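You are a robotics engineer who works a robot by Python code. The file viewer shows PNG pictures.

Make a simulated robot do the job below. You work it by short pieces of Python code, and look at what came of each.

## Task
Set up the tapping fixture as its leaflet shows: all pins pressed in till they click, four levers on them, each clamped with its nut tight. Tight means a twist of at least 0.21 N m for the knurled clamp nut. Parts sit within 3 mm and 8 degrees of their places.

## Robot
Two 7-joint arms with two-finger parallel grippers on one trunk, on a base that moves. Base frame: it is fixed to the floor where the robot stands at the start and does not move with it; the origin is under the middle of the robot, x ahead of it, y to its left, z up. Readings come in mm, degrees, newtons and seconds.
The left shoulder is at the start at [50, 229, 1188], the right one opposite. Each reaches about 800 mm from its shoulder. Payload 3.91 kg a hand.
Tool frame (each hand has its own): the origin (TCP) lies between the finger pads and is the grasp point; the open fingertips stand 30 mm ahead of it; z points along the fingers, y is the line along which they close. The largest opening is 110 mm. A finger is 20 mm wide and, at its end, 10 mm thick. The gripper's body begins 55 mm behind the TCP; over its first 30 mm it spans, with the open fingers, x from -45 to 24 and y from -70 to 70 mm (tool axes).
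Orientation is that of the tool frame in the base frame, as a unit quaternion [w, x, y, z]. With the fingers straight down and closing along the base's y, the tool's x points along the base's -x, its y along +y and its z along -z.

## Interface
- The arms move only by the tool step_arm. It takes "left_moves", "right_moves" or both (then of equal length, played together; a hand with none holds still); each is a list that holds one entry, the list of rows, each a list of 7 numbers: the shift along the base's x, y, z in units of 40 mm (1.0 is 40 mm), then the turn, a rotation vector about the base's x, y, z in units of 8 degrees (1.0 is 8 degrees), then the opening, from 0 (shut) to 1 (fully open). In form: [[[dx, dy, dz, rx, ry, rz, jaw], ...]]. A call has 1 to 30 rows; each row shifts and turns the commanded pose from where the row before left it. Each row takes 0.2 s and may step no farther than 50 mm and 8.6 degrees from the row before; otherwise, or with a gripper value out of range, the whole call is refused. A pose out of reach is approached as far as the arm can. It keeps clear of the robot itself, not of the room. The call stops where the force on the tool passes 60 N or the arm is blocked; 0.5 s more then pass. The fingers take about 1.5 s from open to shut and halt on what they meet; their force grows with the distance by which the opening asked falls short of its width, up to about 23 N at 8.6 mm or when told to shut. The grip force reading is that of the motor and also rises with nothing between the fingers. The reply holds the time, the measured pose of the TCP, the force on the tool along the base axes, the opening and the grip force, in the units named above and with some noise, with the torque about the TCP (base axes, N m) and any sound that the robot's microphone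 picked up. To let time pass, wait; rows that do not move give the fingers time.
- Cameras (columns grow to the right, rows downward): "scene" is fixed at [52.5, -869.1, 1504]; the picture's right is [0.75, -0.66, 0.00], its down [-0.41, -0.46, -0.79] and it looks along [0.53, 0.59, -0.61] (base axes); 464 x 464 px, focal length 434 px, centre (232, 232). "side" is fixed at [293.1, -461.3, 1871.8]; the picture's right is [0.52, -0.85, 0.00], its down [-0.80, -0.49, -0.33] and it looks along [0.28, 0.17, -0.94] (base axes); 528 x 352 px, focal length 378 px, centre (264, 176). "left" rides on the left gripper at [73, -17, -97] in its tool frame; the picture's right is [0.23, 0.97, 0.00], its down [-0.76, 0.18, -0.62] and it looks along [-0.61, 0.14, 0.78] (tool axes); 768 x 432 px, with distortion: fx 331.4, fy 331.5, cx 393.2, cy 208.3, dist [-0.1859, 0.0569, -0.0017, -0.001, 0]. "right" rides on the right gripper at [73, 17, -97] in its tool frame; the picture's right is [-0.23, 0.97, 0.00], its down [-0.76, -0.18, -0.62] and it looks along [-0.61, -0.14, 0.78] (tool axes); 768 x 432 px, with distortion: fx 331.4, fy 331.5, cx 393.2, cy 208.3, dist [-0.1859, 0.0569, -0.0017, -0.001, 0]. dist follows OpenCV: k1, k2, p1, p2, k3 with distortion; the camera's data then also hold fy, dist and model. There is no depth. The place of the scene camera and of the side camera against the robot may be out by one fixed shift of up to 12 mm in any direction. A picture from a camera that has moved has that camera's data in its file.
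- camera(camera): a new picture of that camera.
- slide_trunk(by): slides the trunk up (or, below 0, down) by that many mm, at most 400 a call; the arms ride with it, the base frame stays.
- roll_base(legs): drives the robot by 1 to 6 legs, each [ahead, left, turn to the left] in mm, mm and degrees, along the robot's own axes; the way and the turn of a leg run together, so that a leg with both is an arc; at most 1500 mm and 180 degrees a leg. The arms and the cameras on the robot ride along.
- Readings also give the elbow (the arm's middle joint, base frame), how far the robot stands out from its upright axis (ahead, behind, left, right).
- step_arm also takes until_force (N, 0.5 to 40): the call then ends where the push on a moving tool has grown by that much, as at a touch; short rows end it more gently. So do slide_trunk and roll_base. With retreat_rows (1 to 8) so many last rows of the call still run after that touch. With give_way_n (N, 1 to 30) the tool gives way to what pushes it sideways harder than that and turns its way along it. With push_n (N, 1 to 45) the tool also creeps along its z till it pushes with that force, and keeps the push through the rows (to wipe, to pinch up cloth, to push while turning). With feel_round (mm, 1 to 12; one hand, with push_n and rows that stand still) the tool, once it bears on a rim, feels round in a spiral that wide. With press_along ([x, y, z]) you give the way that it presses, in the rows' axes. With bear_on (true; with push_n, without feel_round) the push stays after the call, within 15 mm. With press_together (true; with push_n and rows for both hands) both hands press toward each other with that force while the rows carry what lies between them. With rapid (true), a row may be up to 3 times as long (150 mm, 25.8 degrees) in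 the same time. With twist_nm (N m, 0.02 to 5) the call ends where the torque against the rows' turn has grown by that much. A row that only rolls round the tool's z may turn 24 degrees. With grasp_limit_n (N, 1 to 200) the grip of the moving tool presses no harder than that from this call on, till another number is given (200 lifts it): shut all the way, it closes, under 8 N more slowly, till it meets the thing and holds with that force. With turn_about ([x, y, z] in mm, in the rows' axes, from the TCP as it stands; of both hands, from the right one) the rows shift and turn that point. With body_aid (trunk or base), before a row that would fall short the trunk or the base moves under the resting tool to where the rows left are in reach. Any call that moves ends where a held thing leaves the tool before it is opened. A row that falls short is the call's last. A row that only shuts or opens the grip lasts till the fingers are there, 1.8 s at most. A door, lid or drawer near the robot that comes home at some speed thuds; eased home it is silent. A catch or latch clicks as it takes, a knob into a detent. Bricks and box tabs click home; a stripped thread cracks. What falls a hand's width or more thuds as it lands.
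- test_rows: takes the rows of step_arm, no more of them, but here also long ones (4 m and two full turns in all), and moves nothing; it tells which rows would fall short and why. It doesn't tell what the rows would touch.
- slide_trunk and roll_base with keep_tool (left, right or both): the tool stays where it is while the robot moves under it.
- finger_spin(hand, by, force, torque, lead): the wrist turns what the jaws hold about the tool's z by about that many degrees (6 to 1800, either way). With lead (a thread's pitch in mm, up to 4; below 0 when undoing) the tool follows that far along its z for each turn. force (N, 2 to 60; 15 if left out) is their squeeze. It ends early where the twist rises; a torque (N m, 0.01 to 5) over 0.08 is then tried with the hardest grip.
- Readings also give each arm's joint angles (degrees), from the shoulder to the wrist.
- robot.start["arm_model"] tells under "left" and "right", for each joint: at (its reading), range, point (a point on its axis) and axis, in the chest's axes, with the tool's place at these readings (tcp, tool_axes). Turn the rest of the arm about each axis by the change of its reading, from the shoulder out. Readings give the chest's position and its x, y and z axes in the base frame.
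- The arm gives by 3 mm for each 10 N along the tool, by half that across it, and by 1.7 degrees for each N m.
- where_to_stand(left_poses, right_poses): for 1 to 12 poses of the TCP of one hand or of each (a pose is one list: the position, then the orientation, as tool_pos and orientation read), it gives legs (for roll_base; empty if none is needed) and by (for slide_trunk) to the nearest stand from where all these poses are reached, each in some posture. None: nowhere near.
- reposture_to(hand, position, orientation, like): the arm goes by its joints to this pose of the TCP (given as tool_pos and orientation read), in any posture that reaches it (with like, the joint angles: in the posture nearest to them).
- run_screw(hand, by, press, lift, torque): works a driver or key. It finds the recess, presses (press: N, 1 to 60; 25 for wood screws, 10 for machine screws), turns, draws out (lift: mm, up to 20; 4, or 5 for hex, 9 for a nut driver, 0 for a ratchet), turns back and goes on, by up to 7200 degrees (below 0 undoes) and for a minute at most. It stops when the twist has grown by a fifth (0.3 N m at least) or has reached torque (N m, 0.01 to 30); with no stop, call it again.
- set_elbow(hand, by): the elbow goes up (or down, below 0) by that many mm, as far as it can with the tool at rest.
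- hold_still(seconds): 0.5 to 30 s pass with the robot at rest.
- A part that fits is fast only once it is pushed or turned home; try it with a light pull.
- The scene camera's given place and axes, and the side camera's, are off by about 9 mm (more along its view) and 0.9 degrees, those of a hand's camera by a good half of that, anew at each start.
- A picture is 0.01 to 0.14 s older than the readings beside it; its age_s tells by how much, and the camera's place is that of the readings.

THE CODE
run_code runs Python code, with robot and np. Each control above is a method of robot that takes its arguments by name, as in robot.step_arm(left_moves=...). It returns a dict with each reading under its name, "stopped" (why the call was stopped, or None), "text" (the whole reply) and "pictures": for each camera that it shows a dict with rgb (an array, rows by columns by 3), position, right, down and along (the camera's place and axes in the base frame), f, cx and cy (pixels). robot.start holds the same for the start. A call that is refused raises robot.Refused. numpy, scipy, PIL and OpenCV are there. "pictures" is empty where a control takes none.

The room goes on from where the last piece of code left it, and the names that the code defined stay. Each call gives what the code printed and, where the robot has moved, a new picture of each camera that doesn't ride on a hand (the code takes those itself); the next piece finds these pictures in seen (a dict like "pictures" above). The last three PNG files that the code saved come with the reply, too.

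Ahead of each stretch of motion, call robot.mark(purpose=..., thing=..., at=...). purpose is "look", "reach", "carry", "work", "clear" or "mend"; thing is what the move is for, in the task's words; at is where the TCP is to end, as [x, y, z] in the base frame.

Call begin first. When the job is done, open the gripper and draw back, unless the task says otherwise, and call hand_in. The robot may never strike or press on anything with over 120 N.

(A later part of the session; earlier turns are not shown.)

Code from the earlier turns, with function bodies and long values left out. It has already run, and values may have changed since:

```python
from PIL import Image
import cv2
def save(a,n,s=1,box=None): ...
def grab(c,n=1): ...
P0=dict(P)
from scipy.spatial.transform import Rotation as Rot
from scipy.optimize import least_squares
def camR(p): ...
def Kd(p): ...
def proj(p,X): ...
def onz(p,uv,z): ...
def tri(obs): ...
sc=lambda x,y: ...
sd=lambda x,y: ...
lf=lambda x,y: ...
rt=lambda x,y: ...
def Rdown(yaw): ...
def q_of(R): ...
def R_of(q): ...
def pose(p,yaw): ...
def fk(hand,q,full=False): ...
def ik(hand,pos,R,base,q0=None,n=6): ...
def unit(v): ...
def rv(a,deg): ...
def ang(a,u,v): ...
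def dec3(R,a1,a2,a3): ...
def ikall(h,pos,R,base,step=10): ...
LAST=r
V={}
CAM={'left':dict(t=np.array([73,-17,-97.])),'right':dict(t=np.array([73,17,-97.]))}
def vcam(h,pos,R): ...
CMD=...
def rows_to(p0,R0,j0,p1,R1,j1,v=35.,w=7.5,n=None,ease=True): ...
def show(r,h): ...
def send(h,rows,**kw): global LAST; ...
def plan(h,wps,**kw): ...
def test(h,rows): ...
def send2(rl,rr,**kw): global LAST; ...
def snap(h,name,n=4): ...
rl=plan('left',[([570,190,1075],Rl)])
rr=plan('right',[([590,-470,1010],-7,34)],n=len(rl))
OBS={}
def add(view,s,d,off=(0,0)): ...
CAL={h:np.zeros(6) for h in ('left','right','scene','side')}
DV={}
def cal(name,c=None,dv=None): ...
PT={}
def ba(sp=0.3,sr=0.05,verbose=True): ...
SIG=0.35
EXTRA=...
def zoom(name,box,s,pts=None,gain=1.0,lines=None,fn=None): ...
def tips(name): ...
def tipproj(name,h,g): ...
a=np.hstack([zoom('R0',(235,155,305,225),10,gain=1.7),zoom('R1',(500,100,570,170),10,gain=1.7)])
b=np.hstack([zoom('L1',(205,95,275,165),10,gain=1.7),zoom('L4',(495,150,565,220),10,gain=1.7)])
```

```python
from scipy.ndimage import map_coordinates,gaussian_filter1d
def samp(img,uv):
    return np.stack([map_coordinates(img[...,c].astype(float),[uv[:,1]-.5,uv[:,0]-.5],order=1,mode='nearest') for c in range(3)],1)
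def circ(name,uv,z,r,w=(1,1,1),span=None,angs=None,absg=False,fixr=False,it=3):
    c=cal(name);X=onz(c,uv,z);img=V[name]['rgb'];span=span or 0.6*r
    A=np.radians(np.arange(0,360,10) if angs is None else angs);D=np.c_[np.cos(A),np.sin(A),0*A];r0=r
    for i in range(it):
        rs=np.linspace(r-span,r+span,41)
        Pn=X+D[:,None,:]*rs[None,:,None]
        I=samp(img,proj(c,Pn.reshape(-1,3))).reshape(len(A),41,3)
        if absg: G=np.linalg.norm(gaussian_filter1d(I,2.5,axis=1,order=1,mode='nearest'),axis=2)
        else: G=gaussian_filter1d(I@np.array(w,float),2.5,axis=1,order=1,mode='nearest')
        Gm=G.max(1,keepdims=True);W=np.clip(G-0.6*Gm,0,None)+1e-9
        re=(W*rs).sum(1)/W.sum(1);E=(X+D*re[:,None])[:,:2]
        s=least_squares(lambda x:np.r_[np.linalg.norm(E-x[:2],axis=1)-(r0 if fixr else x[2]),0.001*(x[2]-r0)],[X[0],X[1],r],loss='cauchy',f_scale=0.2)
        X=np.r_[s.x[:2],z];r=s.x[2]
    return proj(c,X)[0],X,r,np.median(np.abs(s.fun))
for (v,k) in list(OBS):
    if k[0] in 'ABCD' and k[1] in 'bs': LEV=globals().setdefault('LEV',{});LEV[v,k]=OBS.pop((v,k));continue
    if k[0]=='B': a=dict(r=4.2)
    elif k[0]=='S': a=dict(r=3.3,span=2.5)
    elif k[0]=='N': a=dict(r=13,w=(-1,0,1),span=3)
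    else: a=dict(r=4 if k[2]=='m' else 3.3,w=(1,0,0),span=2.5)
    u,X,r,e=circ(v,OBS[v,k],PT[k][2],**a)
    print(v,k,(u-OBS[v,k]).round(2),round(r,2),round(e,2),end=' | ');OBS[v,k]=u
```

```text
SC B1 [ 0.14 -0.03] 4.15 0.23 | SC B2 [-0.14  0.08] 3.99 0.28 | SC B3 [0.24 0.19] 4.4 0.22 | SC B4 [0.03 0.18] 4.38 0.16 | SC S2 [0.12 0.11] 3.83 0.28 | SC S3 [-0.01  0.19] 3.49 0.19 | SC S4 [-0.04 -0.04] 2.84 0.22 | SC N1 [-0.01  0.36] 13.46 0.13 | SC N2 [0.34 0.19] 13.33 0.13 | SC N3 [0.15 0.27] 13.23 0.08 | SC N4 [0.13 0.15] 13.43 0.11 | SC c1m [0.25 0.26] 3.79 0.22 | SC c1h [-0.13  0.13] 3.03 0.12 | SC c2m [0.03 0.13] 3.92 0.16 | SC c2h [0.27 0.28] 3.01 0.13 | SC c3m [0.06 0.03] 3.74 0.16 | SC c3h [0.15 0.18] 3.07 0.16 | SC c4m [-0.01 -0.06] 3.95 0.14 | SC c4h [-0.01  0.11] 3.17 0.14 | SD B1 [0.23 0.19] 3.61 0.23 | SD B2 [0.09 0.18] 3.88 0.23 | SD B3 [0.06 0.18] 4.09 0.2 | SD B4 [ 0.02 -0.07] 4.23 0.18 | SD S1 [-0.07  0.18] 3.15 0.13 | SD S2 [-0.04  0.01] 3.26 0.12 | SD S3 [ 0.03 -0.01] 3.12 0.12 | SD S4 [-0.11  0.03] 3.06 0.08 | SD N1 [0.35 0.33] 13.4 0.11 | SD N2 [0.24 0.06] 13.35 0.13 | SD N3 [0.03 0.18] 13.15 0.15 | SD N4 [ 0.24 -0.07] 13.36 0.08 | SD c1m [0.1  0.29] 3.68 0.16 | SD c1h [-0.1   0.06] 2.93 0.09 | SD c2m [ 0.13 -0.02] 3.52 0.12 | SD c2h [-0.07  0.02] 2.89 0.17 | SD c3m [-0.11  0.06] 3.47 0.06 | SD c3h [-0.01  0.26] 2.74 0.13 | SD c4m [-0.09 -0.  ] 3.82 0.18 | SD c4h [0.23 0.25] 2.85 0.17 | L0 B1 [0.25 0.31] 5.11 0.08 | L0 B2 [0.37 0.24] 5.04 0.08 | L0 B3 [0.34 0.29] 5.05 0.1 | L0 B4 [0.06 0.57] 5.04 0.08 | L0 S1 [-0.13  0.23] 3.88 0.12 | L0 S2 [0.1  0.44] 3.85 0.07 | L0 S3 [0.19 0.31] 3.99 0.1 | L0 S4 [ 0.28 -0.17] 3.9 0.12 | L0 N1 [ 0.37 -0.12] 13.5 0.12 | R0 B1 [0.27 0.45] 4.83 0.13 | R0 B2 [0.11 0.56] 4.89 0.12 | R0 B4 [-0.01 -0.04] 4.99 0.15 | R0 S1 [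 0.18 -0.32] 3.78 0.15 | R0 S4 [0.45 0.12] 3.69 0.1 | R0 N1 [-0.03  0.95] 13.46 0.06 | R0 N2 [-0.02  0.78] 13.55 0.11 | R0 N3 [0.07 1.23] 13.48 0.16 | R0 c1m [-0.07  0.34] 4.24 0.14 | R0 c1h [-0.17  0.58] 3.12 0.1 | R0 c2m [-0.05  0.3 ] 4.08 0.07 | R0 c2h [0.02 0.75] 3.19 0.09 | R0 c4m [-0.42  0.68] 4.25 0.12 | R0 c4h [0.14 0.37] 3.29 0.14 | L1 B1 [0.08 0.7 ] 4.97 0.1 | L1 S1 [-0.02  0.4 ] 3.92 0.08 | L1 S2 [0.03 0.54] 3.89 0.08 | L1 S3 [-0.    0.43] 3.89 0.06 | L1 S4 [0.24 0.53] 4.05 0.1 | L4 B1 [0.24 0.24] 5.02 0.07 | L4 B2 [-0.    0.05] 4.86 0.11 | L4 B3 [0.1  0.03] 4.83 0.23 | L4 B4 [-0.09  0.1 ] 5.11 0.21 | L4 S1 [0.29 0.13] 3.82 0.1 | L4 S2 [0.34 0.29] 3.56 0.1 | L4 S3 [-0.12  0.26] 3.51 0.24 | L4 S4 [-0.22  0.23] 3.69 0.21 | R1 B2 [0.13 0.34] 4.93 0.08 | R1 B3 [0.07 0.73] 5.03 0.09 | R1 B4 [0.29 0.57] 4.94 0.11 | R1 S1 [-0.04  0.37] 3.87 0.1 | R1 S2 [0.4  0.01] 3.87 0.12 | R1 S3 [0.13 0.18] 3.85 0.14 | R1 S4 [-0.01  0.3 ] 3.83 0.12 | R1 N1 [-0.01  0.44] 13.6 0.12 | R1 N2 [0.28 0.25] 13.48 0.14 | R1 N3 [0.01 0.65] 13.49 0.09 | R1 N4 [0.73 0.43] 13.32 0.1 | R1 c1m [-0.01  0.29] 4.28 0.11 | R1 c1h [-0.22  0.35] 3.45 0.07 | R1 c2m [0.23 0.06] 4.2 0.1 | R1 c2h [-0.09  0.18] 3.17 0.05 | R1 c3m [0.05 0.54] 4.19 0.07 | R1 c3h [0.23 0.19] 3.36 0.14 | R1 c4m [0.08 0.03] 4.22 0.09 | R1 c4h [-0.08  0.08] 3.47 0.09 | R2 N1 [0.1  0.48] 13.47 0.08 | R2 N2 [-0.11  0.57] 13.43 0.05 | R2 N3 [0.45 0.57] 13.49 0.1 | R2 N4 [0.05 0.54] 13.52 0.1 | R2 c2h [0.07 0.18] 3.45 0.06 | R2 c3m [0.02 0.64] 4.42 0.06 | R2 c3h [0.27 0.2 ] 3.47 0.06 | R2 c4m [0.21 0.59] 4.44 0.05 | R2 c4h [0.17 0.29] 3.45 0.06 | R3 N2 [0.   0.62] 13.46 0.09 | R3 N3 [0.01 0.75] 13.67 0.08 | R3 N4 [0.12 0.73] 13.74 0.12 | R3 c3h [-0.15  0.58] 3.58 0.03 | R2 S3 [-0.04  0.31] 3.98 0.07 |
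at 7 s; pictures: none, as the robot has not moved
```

```python
def proj(p,X):
    X=np.atleast_2d(np.array(X,float));M=np.array([p['right'],p['down'],p['along']]).T
    Xc=(X-p['position'])@M;x=Xc[:,0]/Xc[:,2];y=Xc[:,1]/Xc[:,2];d=p.get('dist',np.zeros(5))
    r2=x*x+y*y;rad=1+d[0]*r2+d[1]*r2*r2+d[4]*r2**3
    return np.c_[p['f']*(x*rad+2*d[2]*x*y+d[3]*(r2+2*x*x))+p['cx'],p.get('fy',p['f'])*(y*rad+d[2]*(r2+2*y*y)+2*d[3]*x*y)+p['cy']]
NC=11
CAL={h:np.r_[CAL[h][:6],np.zeros(5)] for h in CAL}
def cal(name,c=None,dv=None):
    p=V[name] if isinstance(name,str) else name
    c=CAL[p['hand']] if c is None else c
    if 'M' not in p: p['M']=camR(p)
    M=p['M'];q=dict(p);q.pop('M')
    pos=p['position']+M@c[:3];M=M@cv2.Rodrigues(np.radians(c[3:6]))[0]
    if dv is None and isinstance(name,str): dv=DV.get(name)
    if dv is not None:
        Q=cv2.Rodrigues(np.radians(dv[3:]))[0];pos=p['tcp']+Q@(pos-p['tcp'])+dv[:3];M=Q@M
    q['position']=pos;q['right'],q['down'],q['along']=M.T
    q['fy']=p.get('fy',p['f'])*(1+c[6]/100);q['f']=p['f']*(1+c[6]/100);q['cx']=p['cx']+c[7];q['cy']=p['cy']+c[8]
    q['dist']=np.array(p.get('dist',np.zeros(5)))+np.r_[c[9]/100,c[10]/100,0,0,0]
    return q
TC={h:dict(vcam(h,[0,0,0],Rot.identity()),hand=h) for h in CAM}
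for h in TC: TC[h].pop('M',None)
TIP=[('right',110.2,1,-1,(262.3,171.6)),('right',110.2,-1,-1,(279.5,202)),('right',110.2,1,1,(525,114)),('right',110.2,-1,1,(525.1,155.3)),
('right',34,1,-1,(344.3,151.4)),('right',34,-1,-1,(358.3,185.4)),('right',34,1,1,(431.4,132.6)),
('left',110,1,-1,(246.7,106.6)),('left',110,-1,-1,(248,151.7)),('left',110,1,1,(528.5,164)),('left',110,-1,1,(509.6,200.3))]
G=np.array([10.,1.,30.])
def ba(sp=0.3,sr=0.05,verbose=2,si=(2,3,3,1,.5),tipw=1/0.6):
    global G
    views=sorted({v for v,k in OBS});cnt={}
    for v,k in OBS: cnt[k]=cnt.get(k,0)+1
    pts=sorted(k for k in cnt if cnt[k]>=2)
    for k in pts:
        if k not in PT: PT[k]=tri([(cal(v),OBS[v,k]) for v in views if (v,k) in OBS])[0]
    hs=list(CAL);mv=[v for v in views if V[v]['hand'] in ('left','right')];n0=4*NC;n1=n0+6*len(mv)
    x0=np.r_[np.concatenate([CAL[h] for h in hs]),np.concatenate([DV.get(v,np.zeros(6)) for v in mv]),np.concatenate([PT[k] for k in pts]),G]
    idx={v:[i for i,k in enumerate(pts) if (v,k) in OBS] for v in views}
    uv={v:np.array([OBS[v,pts[i]] for i in idx[v]]) for v in views}
    def un(x): return dict(zip(hs,x[:n0].reshape(4,NC))),dict(zip(mv,x[n0:n1].reshape(-1,6))),x[n1:-3].reshape(-1,3),x[-3:]
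    def f(x,det=False):
        C,D,X,g=un(x);res=[];dd={}
        for v in views:
            if not idx[v]: continue
            e=proj(cal(v,C[V[v]['hand']],D.get(v)),X[idx[v]])-uv[v];dd[v]=e;res.append(e.ravel()/SIG)
        te=np.concatenate([proj(cal(TC[h],C[h]),[[t[2]*g[0],t[3]*(t[1]/2+g[1]),g[2]] for t in TIP if t[0]==h])-[t[4] for t in TIP if t[0]==h] for h in CAM])
        if det: return dd,te
        res.append(te.ravel()*tipw);res.append((g-[10,1,30])/[1,1,.3])
        for h in hs: res.append(C[h]/(np.r_[3,3,3,.4,.4,.4,si] if h in CAM else np.r_[14,14,14,1,1,1,si]))
        for v in mv: res.append(D[v]/np.array([sp]*3+[sr]*3))
        for gg in EXTRA: res.append(gg(C,dict(zip(pts,X))))
        return np.concatenate(res)
    s=least_squares(f,x0,loss='soft_l1',f_scale=2.5,max_nfev=20,x_scale='jac')
    C,D,X,G=un(s.x);CAL.update(C);DV.update(D);PT.update(dict(zip(pts,X)))
    sd_=np.sqrt(np.diag(np.linalg.inv(s.jac.T@s.jac)));Cs,Ds,Xs,Gs=un(sd_)
    print('cost',s.cost,len(s.fun)-len(x0),'G',G)
    if verbose:
        for h in hs: print(h,CAL[h],'+-',Cs[h])
        dd,te=f(s.x,True);print('tips',te.ravel().round(1))
        for v,e in dd.items(): print(v,len(e),'rms',np.sqrt((e**2).mean()).round(2),'worst',pts[idx[v][np.abs(e).max(1).argmax()]],np.abs(e).max().round(2),D.get(v))
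    if verbose>1:
        for k,x,s_ in zip(pts,X,Xs): print(k,x,s_)
SIG=0.15
ba(si=(.01,.5,.5,.01,.01),verbose=1)
ba()
```

```text
cost 130.52375456232807 195 G [ 9.63  2.15 28.72]
left [ 2.18  1.47 13.21  0.08 -0.54  0.53  0.   -0.65 -0.45 -0.   -0.  ] +- [0.25 0.52 0.83 0.09 0.09 0.06 0.01 0.45 0.5  0.01 0.01]
right [-1.18 -0.13  2.56 -0.2   0.29  0.74  0.   -0.67  0.23  0.    0.  ] +- [0.23 0.55 0.9  0.1  0.07 0.06 0.01 0.37 0.42 0.01 0.01]
scene [ 1.08 -1.67 -3.33  0.11  0.79 -0.56  0.   -0.15  0.06 -0.   -0.  ] +- [1.79 2.21 1.55 0.14 0.12 0.11 0.01 0.49 0.49 0.01 0.01]
side [  0.1   -2.11 -12.9   -0.32  -0.05   0.02  -0.    -0.1    0.19  -0.    -0.  ] +- [4.44 5.29 1.44 0.3  0.24 0.09 0.01 0.49 0.5  0.01 0.01]
tips [-0.1  0.4 -0.  -0.7 -0.4 -0.7 -0.1 -1.   1.3 -0.4  2.1  2.  -0.9 -0.2 -0.6 -1.3 -0.8  0.6 -1.4  2.6  1.4 -0.4]
L0 9 rms 0.07 worst B1 0.18 [ 0.11  0.53  0.74  0.03 -0.03  0.  ]
L1 5 rms 0.05 worst B1 0.09 [-0.26  0.36  0.07  0.06  0.04  0.01]
L4 8 rms 0.15 worst S1 0.32 [-0.52 -2.45  0.29  0.    0.05 -0.06]
R0 14 rms 0.08 worst B4 0.24 [-0.36  0.68  0.2   0.05  0.04  0.03]
R1 19 rms 0.07 worst c3h 0.13 [ 0.28  0.15 -0.21  0.03 -0.05  0.01]
R2 10 rms 0.05 worst N1 0.13 [ 0.19 -0.05 -0.38  0.02 -0.03 -0.03]
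R3 4 rms 0.06 worst N2 0.11 [-1.94 -0.77  0.14 -0.02  0.04 -0.02]
SC 19 rms 0.07 worst c1m 0.18 None
SD 20 rms 0.1 worst N3 0.21 None
cost 65.49490026096142 195 G [ 9.38  1.09 29.93]
left [ 1.71  0.28 16.35 -0.04 -0.29  0.3   0.4  -0.21  0.71 -0.36  0.17] +- [0.24 0.3  0.82 0.22 0.16 0.06 0.26 0.97 1.4  0.22 0.15]
right [-1.53 -1.72  6.9  -0.42  0.5   0.53  0.09 -0.92  0.47  0.17 -0.08] +- [0.23 0.33 0.8  0.17 0.09 0.06 0.21 0.64 0.98 0.17 0.1 ]
scene [ 7.53  2.4  -1.54  0.16  0.64 -0.78  0.26  0.88  0.41 -0.3  -0.01] +- [1.9  2.26 6.88 0.36 0.29 0.1  0.74 2.14 2.62 0.84 0.5 ]
side [-5.41 -3.44 -3.12 -0.31  0.17 -0.35 -0.56 -1.08 -0.15 -0.23  0.  ] +- [ 5.87  6.32 11.15  0.38  0.28  0.09  1.09  2.14  2.28  0.76  0.5 ]
tips [ 0.1  0.3 -0.1 -1.  -0.1  0.6  0.  -0.1  0.  -1.   0.7  1.4 -0.   0.  -0.1 -1.1  0.2 -0.2 -0.7  1.9 -0.2 -0.2]
L0 9 rms 0.06 worst S1 0.12 [ 0.05 -0.18  0.4  -0.03 -0.03  0.01]
L1 5 rms 0.05 worst S4 0.08 [-0.06  0.23 -0.17  0.03  0.01  0.01]
L4 8 rms 0.11 worst S3 0.21 [-0.   -0.11 -0.17  0.02  0.   -0.01]
R0 14 rms 0.06 worst c4h 0.11 [-0.58  0.11  0.09  0.02  0.09 -0.01]
R1 19 rms 0.05 worst c3h 0.11 [ 0.39 -0.02  0.06 -0.01 -0.05  0.01]
R2 10 rms 0.05 worst N3 0.13 [ 0.92  0.21 -0.22  0.03 -0.07 -0.  ]
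R3 4 rms 0.03 worst N3 0.07 [-0.57 -0.24  0.03 -0.01  0.03 -0.02]
SC 19 rms 0.06 worst c2h 0.12 None
SD 20 rms 0.1 worst N3 0.19 None
B1 [477.36   6.14 891.72] [0.32 0.39 0.54]
B2 [466.41 -85.16 891.74] [0.31 0.33 0.55]
B3 [ 455.51 -176.35  891.71] [0.33 0.31 0.55]
B4 [ 444.51 -267.75  891.66] [0.35 0.3  0.56]
N1 [ 514.05 -455.64  891.38] [0.45 0.35 0.7 ]
N2 [ 539.3  -547.84  891.35] [0.51 0.45 0.72]
N3 [ 528.09 -604.07  891.39] [0.55 0.56 0.7 ]
N4 [ 535.51 -659.99  891.4 ] [0.6  0.69 0.7 ]
S1 [564.74  -4.29 891.65] [0.3  0.39 0.55]
S2 [581.58 -98.68 891.73] [0.3  0.33 0.55]
S3 [ 570.62 -190.04  891.73] [0.31 0.3  0.55]
S4 [ 531.85 -278.06  891.74] [0.35 0.31 0.56]
c1h [ 470.26 -456.4   886.88] [0.47 0.37 0.72]
c1m [ 447.4  -453.77  886.85] [0.46 0.37 0.71]
c2h [ 459.07 -549.22  886.88] [0.51 0.46 0.71]
c2m [ 450.24 -527.97  886.87] [0.52 0.44 0.72]
c3h [ 484.1  -613.43  886.83] [0.57 0.57 0.71]
c3m [ 461.26 -615.83  886.9 ] [0.57 0.58 0.72]
c4h [ 448.7  -665.3   886.83] [0.61 0.68 0.72]
c4m [ 425.65 -665.37  886.89] [0.62 0.68 0.74]
at 7 s; pictures: none, as the robot has not moved
```

```python
import inspect
_ba_src=None
SIG=0.1
EXTRA.append(lambda C,X:np.zeros(1))
ba(si=(.05,.5,.5,.05,.05),verbose=1,sp=0.4)
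# rack corners & pin points
r3=lambda x,y:(cal('R3'),(x/2,y/2)); r2=lambda x,y:(cal('R2'),(x/2,y/2)); r1=lambda x,y:(cal('R1'),(x/2,y/2)); l1=lambda x,y:(cal('L1'),(x/2,y/2));sc=lambda x,y:(cal('SC'),(x/4+80,y/4+150));sd=lambda x,y:(cal('SD'),(x/4+110,y/4))
r3z=lambda x,y:(cal('R3'),(290+x/7,90+y/7))
print('k tip',tri([r3z(743,333),l1(202,118),sc(874,442)]))
print('g tip',tri([r3z(877,850),l1(223,215),sc(959,404)]))
print('rack corner',tri([r3(864,137),r2(886,219),sc(791,478),l1(283,75)]))
print('tray corner',tri([r1(902,409),sc(948,394),l1(329,261),sd(902,675)]))
print('table corner',tri([(cal('L0'),(744/1.5,88/1.5)),sc(31,203),sd(57,644),(cal('L4'),(525/2,146/2))]))
def ring(c,r,z=None,n=48):
    a=np.linspace(0,2*np.pi,n+1);return np.c_[c[0]+r*np.cos(a),c[1]+r*np.sin(a),np.full(n+1,c[2] if z is None else z)]
```

```text
cost 89.41343789040097 196 G [ 9.35  0.97 29.94]
left [ 1.55  0.18 17.1   0.08 -0.22  0.33 -0.    0.   -0.06 -0.02 -0.  ] +- [0.21 0.27 0.54 0.09 0.08 0.06 0.05 0.4  0.46 0.05 0.04]
right [-1.37 -1.76  7.51 -0.32  0.56  0.53  0.02 -0.17 -0.04  0.03 -0.01] +- [0.19 0.3  0.61 0.1  0.06 0.05 0.05 0.33 0.4  0.04 0.03]
scene [ 7.63  2.46 -0.7   0.19  0.56 -0.77  0.01  0.18  0.16 -0.   -0.  ] +- [1.32 1.53 1.32 0.11 0.09 0.08 0.05 0.48 0.49 0.05 0.05]
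side [-0.92 -2.73 -9.29 -0.28  0.05 -0.33 -0.   -0.18 -0.09 -0.    0.  ] +- [3.44 4.14 1.21 0.23 0.18 0.07 0.05 0.49 0.49 0.05 0.05]
tips [ 0.1  0.3 -0.1 -1.  -0.1  0.6  0.1 -0.2 -0.1 -1.   0.6  1.4  0.  -0.   0.  -1.2  0.3 -0.2 -0.5  1.8 -0.4 -0.2]
L0 9 rms 0.04 worst B2 0.08 [ 0.03 -0.1   0.93 -0.01 -0.01  0.01]
L1 5 rms 0.04 worst B1 0.08 [ 0.03  0.25 -0.09  0.02 -0.01  0.01]
L4 8 rms 0.09 worst S3 0.18 [-0.2  -0.24 -0.53  0.03  0.01 -0.02]
R0 14 rms 0.06 worst c4m 0.12 [-0.74  0.36  0.16  0.01  0.06 -0.  ]
R1 19 rms 0.05 worst c1h 0.11 [ 0.64  0.03 -0.03 -0.01 -0.04  0.01]
R2 10 rms 0.04 worst N1 0.09 [ 1.09  0.12 -0.31  0.03 -0.04 -0.01]
R3 4 rms 0.02 worst N3 0.04 [-0.65 -0.43  0.04 -0.    0.02 -0.02]
SC 19 rms 0.06 worst c1m 0.14 None
SD 20 rms 0.1 worst N3 0.2 None
k tip (array([ 608.78, -472.62,  919.98]), array([0.69, 1.14, 0.49]))
g tip (array([ 668.96, -479.67,  917.36]), array([0.36, 0.44, 0.14]))
rack corner (array([ 586.14, -440.42,  887.59]), array([0.8 , 0.88, 0.7 , 1.05]))
tray corner (array([ 714.94, -441.19,  874.85]), array([0.54, 0.6 , 0.7 , 0.95]))
table corner (array([416.64,  85.37, 867.31]), array([1.13, 0.16, 1.01, 0.33]))
at 7 s; pictures: none, as the robot has not moved
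```

```python
def sdist(pts,poly):
    h=cv2.convexHull(poly.astype(np.float32),returnPoints=False).ravel();a=poly[h];b=np.roll(a,-1,0);e=b-a
    n=np.c_[e[:,1],-e[:,0]];n/=np.linalg.norm(n,axis=1)[:,None]+1e-12
    if ((a.mean(0)-a)*n).sum(1).mean()>0: n=-n
    return ((pts[:,None,:]-a[None])*n[None]).sum(2).max(1)
def contour(name,X,fun,rad=30,S=6):
    c=cal(name);u=proj(c,X)[0];x0,y0=int(u[0])-rad,int(u[1])-rad
    im=np.array(Image.fromarray(V[name]['rgb']).crop((x0,y0,x0+2*rad,y0+2*rad)).resize((2*rad*S,2*rad*S),Image.BICUBIC)).astype(float)
    m=fun(im).astype(np.uint8);cs,_=cv2.findContours(m,cv2.RETR_EXTERNAL,cv2.CHAIN_APPROX_NONE)
    cc=max(cs,key=lambda q:cv2.pointPolygonTest(q,(float((u[0]-x0)*S),float((u[1]-y0)*S)),True))
    return (cc[::6,0,:]+.5)/S+[x0,y0]
def notblue(im):
    b=im[...,2]-im[...,0];c=b.shape[0]//2;lo=np.median(b[c-15:c+15,c-15:c+15]);hi=np.percentile(b[b>25],20);return b<(lo+hi)/2
def pin_polys(xy,s):
    z0,z1,z2,rc,rp,ch,rt=s
    return [np.r_[ring(xy,rc,z0),ring(xy,rc,z1)],np.r_[ring(xy,rp,z1),ring(xy,rp,z2-ch),ring(xy,rt,z2)]]
ey=unit(PT['B1']-PT['B4']);ey[2]=0;ex=np.array([ey[1],-ey[0],0]);YAW=np.degrees(np.arctan2(ex[1],ex[0]));print('YAW',YAW)
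PIN={}
for kind,tipz,px,views,s0 in (('k',920,[(793,273),(579,320),(399,367),(256,406)],[['R3','R2','R1','L1','SC'],['R3','R1','L1','SC'],['R3','R2','R1','SC'],['R3','R2','R1','SC']],[888,896,920,11,6,3,3.3]),
                      ('g',917.4,[(831,423),None,(484,487),(348,511)],[['R2','R1','L1','SC'],['R1','L1','SC'],['R3','R1','SC'],['R2','R1','SC']],[888,896,917,9,4,3,2])):
    xy=[onz(cal('R3'),np.array(u)/2,tipz)[:2] if u else None for u in px]
    if xy[1] is None: xy[1]=(xy[0]+xy[2])/2
    C=[[(cal(v),contour(v,np.r_[xy[i],899],notblue)) for v in views[i]] for i in range(4)]
    def f(x):
        r=[]
        for i in range(4):
            pl=pin_polys(x[2*i:2*i+2],x[8:])
            for c,pts in C[i]: r.append(np.min([sdist(pts,proj(c,q)) for q in pl],0))
        return np.r_[np.concatenate(r),(x[8:]-s0)*0.1]
    s=least_squares(f,np.r_[np.concatenate(xy),s0],loss='cauchy',f_scale=0.4,diff_step=1e-5)
    print(kind,s.x[:8].reshape(4,2),s.x[8:],np.median(abs(s.fun)))
    for i in range(4): PIN[kind+str(i+1)]=s.x[2*i:2*i+2]
    PIN[kind]=s.x[8:]
L=[]
for k in 'kg':
    for i in '1234': L+=pin_polys(PIN[k+i],PIN[k])
zoom('R3',(110,90,450,270),4.5,lines=L,gain=1.6,fn='a.png');
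```

```text
YAW -6.819227902386151
k [[ 609.61 -473.14]
 [ 601.17 -542.73]
 [ 593.05 -612.35]
 [ 584.86 -681.91]] [890.18 898.56 921.02  10.69   5.64   4.31   3.18] 0.32359606850302153
g [[ 669.25 -480.06]
 [ 660.67 -549.65]
 [ 652.78 -619.11]
 [ 644.26 -689.04]] [891.1  898.7  917.47   8.36   3.76   4.01   2.05] 14.849267397433055
at 7 s; pictures: a.png
```

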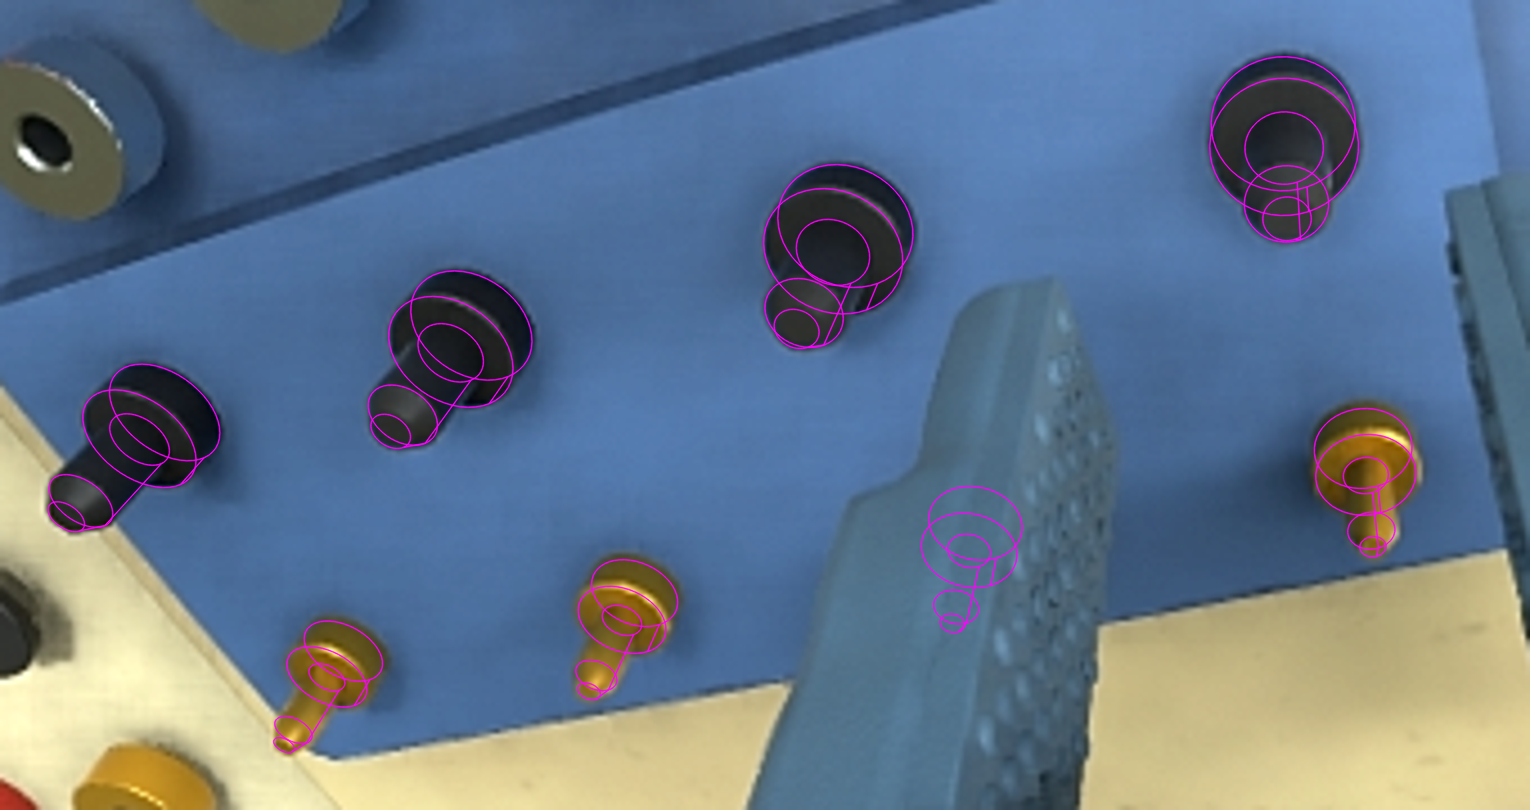

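```python
for i in '1234': PIN['g'+i]=PIN['k'+i]+60*ex[:2]
def here(h):
    p=robot.camera(camera=h)['pictures'][h];Rt=camR(p)@CAM[h]['R'].T
    return p['position']-Rt@CAM[h]['t'],Rot.from_matrix(Rt)
def sync(h):
    CMD[h]['p'],CMD[h]['R']=here(h)
H='right'
sync(H)
robot.mark(purpose='reach',thing='black pin',at=[*PIN['k1'],929])
send(H,plan(H,[([*PIN['k1'],958],YAW,18)],v=25));snap(H,'R4')
zoom('R4',(290,90,500,250),7,lines=L,gain=1.6,fn='a.png');
```

```text
t 8.6 stop: None | right [609.0, -472.5, 959.3] ypr [-6.9 -0.5  0.1] F [0.0, 0.2, -0.9] T [-0.02, 0.02, 0.01] gap 18.0 grip 0.0 q [-55. 134.  27.  89. 119. -57.  28.]
    right joints allow a turn about the tool's z of : [150.0, -200.0]
R4 tcp from cam [ 607.79 -473.87  958.94] cmd [ 609.61 -473.14  958.  ] rot err [ 0.01 -0.36  0.05]
at 9 s; pictures: scene, side, a.png
```

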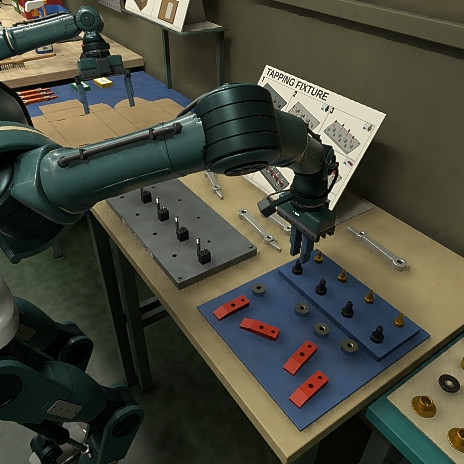

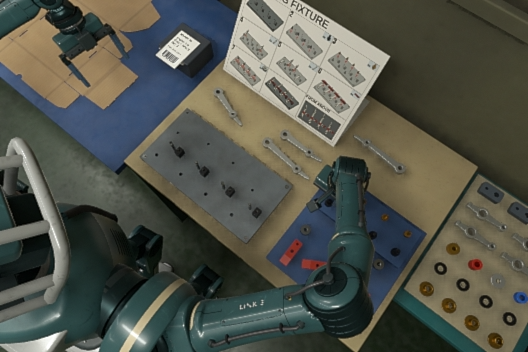

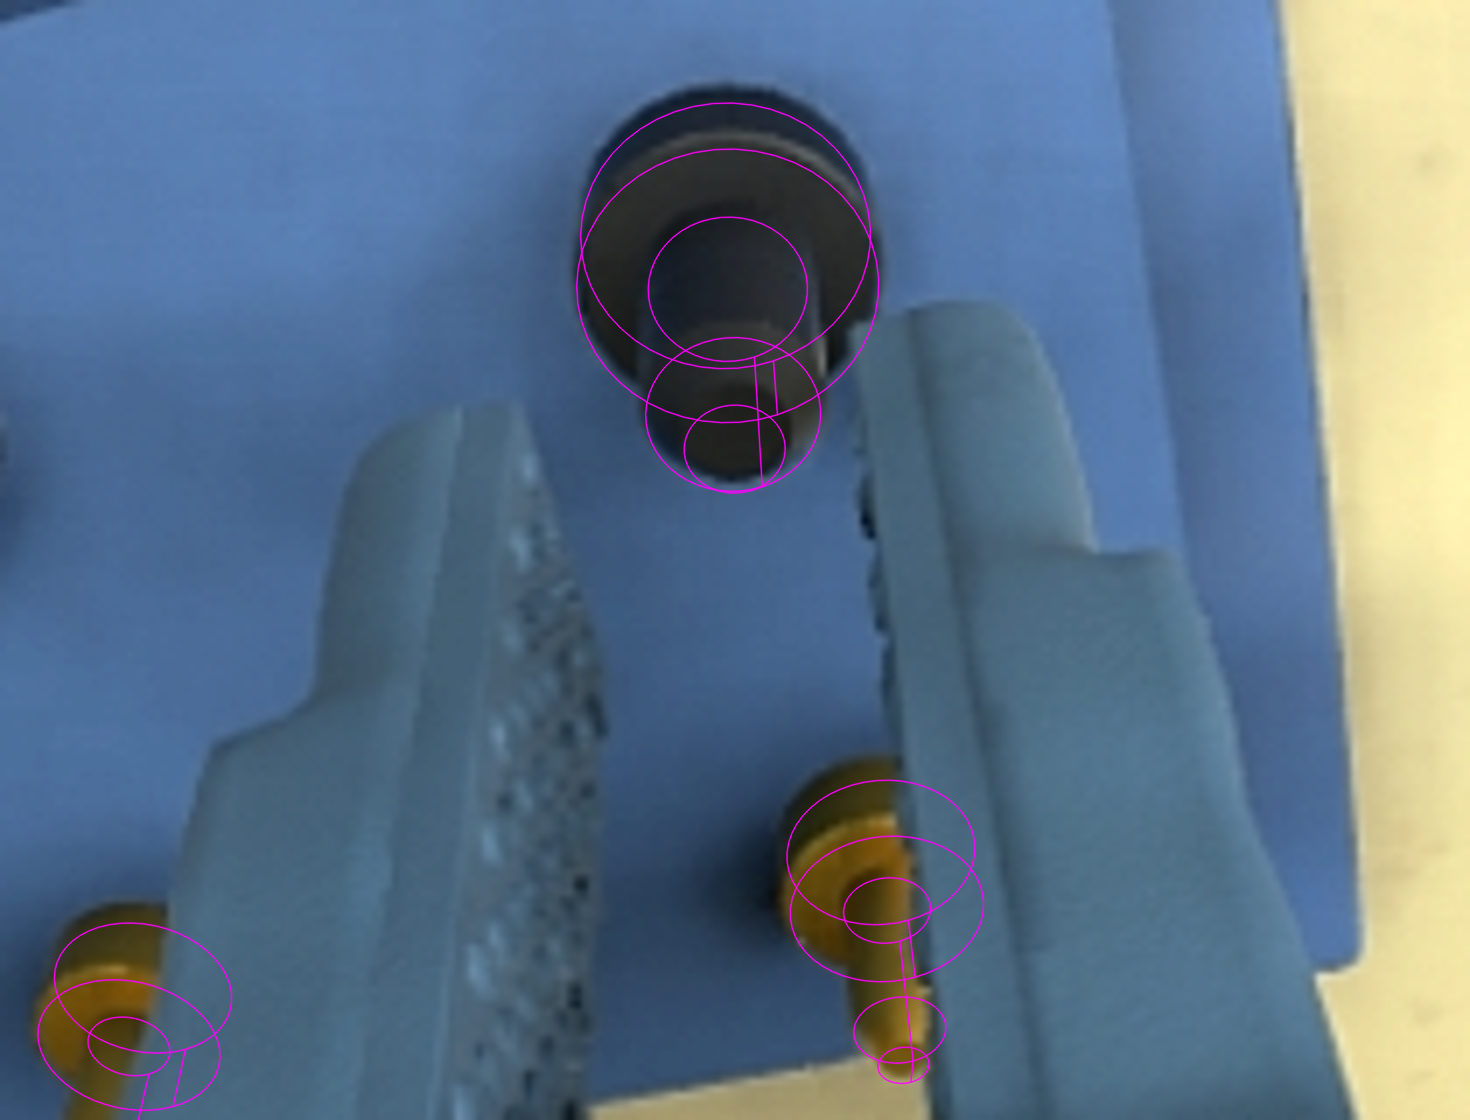

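```python
def sync(h,off=(0,0,0)):
    p,R=here(h);CMD[h]['p']=(p+np.array(LAST[h+'_tool_pos']))/2+off;CMD[h]['R']=Rot.from_quat([R.as_quat(),R_of(LAST[h+'_orientation']).as_quat()]).mean()
    return CMD[h]['p']
def jaw(h,mm,**kw): return send(h,[[0]*6+[mm/110.]],**kw)
sync(H);CMD[H]['p']=np.array([608.8,-473.8,959.1])
rows=plan(H,[([*PIN['k1'],932],YAW,17,dict(n=3))]);send(H,rows)
r=send(H,[[0,0,-1/40,0,0,0,17/110]]*6,until_force=3);print(r['text']);print(sync(H))
snap(H,'R5');zoom('R5',(290,90,500,250),7,lines=L,gain=1.6,fn='a.png');
```

```text
t 9.6 stop: None | right [608.2, -472.5, 932.2] ypr [-7.   0.1 -0. ] F [0.4, 0.4, 0.3] T [0.0, 0.01, 0.0] gap 18.0 grip 0.1 q [-59. 135.  27.  87. 119. -55.  28.]
    right joints allow a turn about the tool's z of : [150.0, -200.0]
t 11.3 stop: stopped in row 6 (right hand): the force on the tool changed by as much as was asked; the commanded pose now lies on the row's line, as far along as the tool got | right [609.0, -471.8, 929.1] ypr [-7.   0.1 -0. ] F [-0.1, -0.6, 0.6] T [0.02, 0.0, 0.03] gap 18.0 grip 0.1 q [-60. 135.  27.  87. 119. -54.  28.]
    right joints allow a turn about the tool's z of : [150.0, -200.0]
    stopped in row 6 (right hand) : the force on the tool changed by as much as was asked; the commanded pose now lies on the row's line, as far along as the tool got
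time: 11.3
left_tool_pos: [570.4, 190.3, 1075.9]
left_orientation: [0.117, 0.777, 0.599, -0.151]
left_contact_force: [-0.6, 0.8, 0.0]
left_torque: [0.0, -0.03, -0.04]
left_finger_gap: 110.0
left_grasp_force: 0.1
left_joint angles: [87.7, 62.5, -75.5, 93.2, 110.9, -95.8, -70.9]
left_elbow: [326.3, 393.0, 1184.3]
right_tool_pos: [609.0, -471.8, 929.1]
right_orientation: [-0.001, 0.061, 0.998, 0.0]
right_contact_force: [-0.1, -0.6, 0.6]
right_torque: [0.02, 0.0, 0.03]
right_finger_gap: 18.0
right_grasp_force: 0.1
right_joint angles: [-59.6, 135.4, 27.1, 87.1, 118.8, -54.1, 28.0]
right_elbow: [371.1, -546.2, 1289.8]
right joints allow a turn about the tool's z of: [150.0, -200.0]
trunk travel left (down, up): [-408.0, 95.0]
robot x, y, heading: [115.4, -107.3, 0.0]
stands out: [541.0, 295.0, 560.0, 511.0]
chest position: [115.9, -104.8, 1188.0]
chest axes: [[1.0, 0.0013, 0.0001], [-0.0013, 1.0, 0.0], [-0.0001, 0.0, 1.0]]
stopped in row 6 (right hand): the force on the tool changed by as much as was asked; the commanded pose now lies on the row's line, as far along as the tool got
[ 608.54 -472.91  929.39]
R5 tcp from cam [ 608.07 -474.02  929.69] cmd [ 608.54 -472.91  929.39] rot err [-0.01  0.03 -0.01]
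at 11 s; pictures: scene, side, a.png
```

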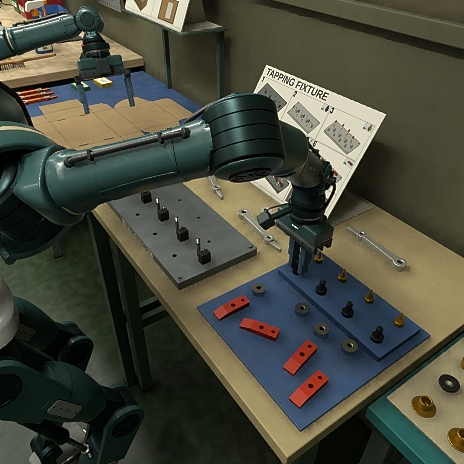

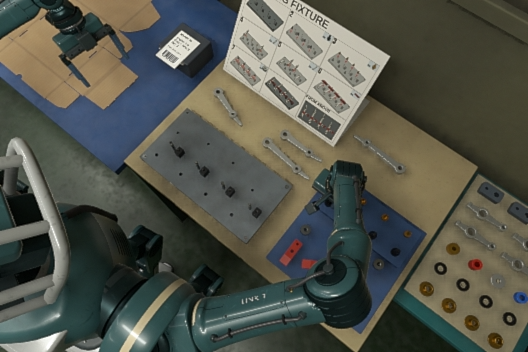

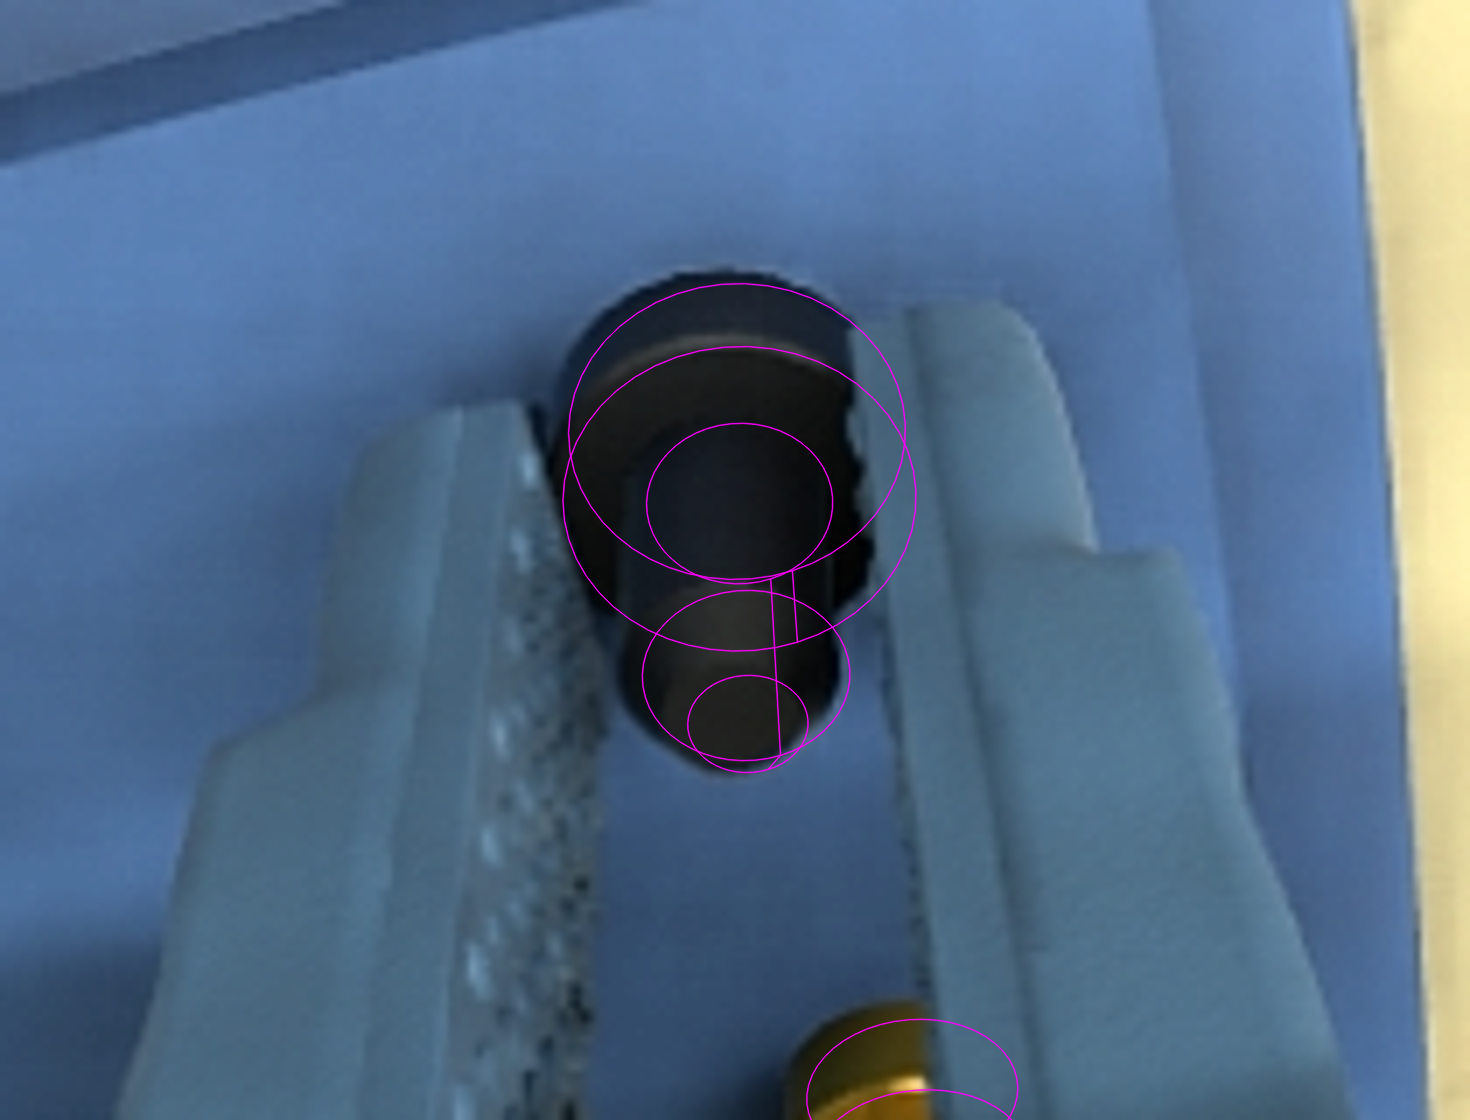

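```python
jaw(H,0)
snap(H,'R6');zoom('R6',(290,90,500,250),7,lines=L,gain=1.6,fn='a.png')
l4=lambda x,y:(cal('L4'),(x/2,y/2));l0=lambda x,y:(cal('L0'),(x/1.5,y/1.5))
print('stud2',tri([l1(857,52),r1(1385,116),sc(311,194),l0(463,170)]))
print('stud3',tri([r1(1245,123),sc(385,268),l0(342,134)]))
print('stud4',tri([r1(1103,130),sc(472,355),l0(222,102)]))
print({k:PT[k] for k in PT if k[0] in 'BS'})
p=sync(H)
rows=plan(H,[([p[0],p[1],955],None,0,dict(n=3)),([p[0]-10,p[1]+50,1020],YAW,0,dict(ease=False)),([PT['B1'][0],PT['B1'][1]-40,1020],YAW,0,dict(ease=False,v=42)),([*PT['B1'][:2],985],YAW,0)])
print(len(rows));test(H,rows)
```

```text
t 11.9 stop: None | right [609.0, -471.8, 929.2] ypr [-7.   0.1 -0. ] F [0.2, 0.0, -0.6] T [-0.01, 0.0, -0.05] gap 10.5 grip 23.1 q [-60. 135.  27.  87. 119. -54.  28.]
    left_mean force : [0.15, 0.23, 0.04]
    right_mean force : [0.49, 0.02, 0.49]
    right joints allow a turn about the tool's z of : [150.0, -200.0]
R6 tcp from cam [ 607.99 -474.01  929.8 ] cmd [ 608.54 -472.91  929.39] rot err [-0.01  0.02 -0.01]
stud2 (array([ 506.76, -117.75,  938.2 ]), array([0.71, 1.13, 0.67, 0.43]))
stud3 (array([ 495.13, -208.41,  937.99]), array([0.1 , 0.24, 0.17]))
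stud4 (array([ 485.21, -300.01,  937.07]), array([0.35, 0.43, 0.52]))
{'B1': array([477.24,   6.58, 891.61]), 'B2': array([466.26, -84.92, 891.64]), 'B3': array([ 455.36, -176.25,  891.58]), 'B4': array([ 444.44, -267.77,  891.5 ]), 'Bb': array([ 671.68, -236.21,  888.13]), 'Bs': array([ 642.91, -350.98,  892.69]), 'S1': array([564.72,  -3.87, 891.51]), 'S2': array([581.57, -98.49, 891.63]), 'S3': array([ 570.63, -190.05,  891.6 ]), 'S4': array([ 531.88, -278.13,  891.61])}
19
right hand would fall short: row 12, 13, 14, 15, 16, 17, 18, 19 (row 12: joint 1, 2 at its end (1 is at the shoulder); short by 37.0 mm and 0.0 degrees; another posture of the arm reaches the last pose; with body_aid the robot looks for a place from which the rows are in reach)
at 12 s; pictures: scene, side, a.png
```

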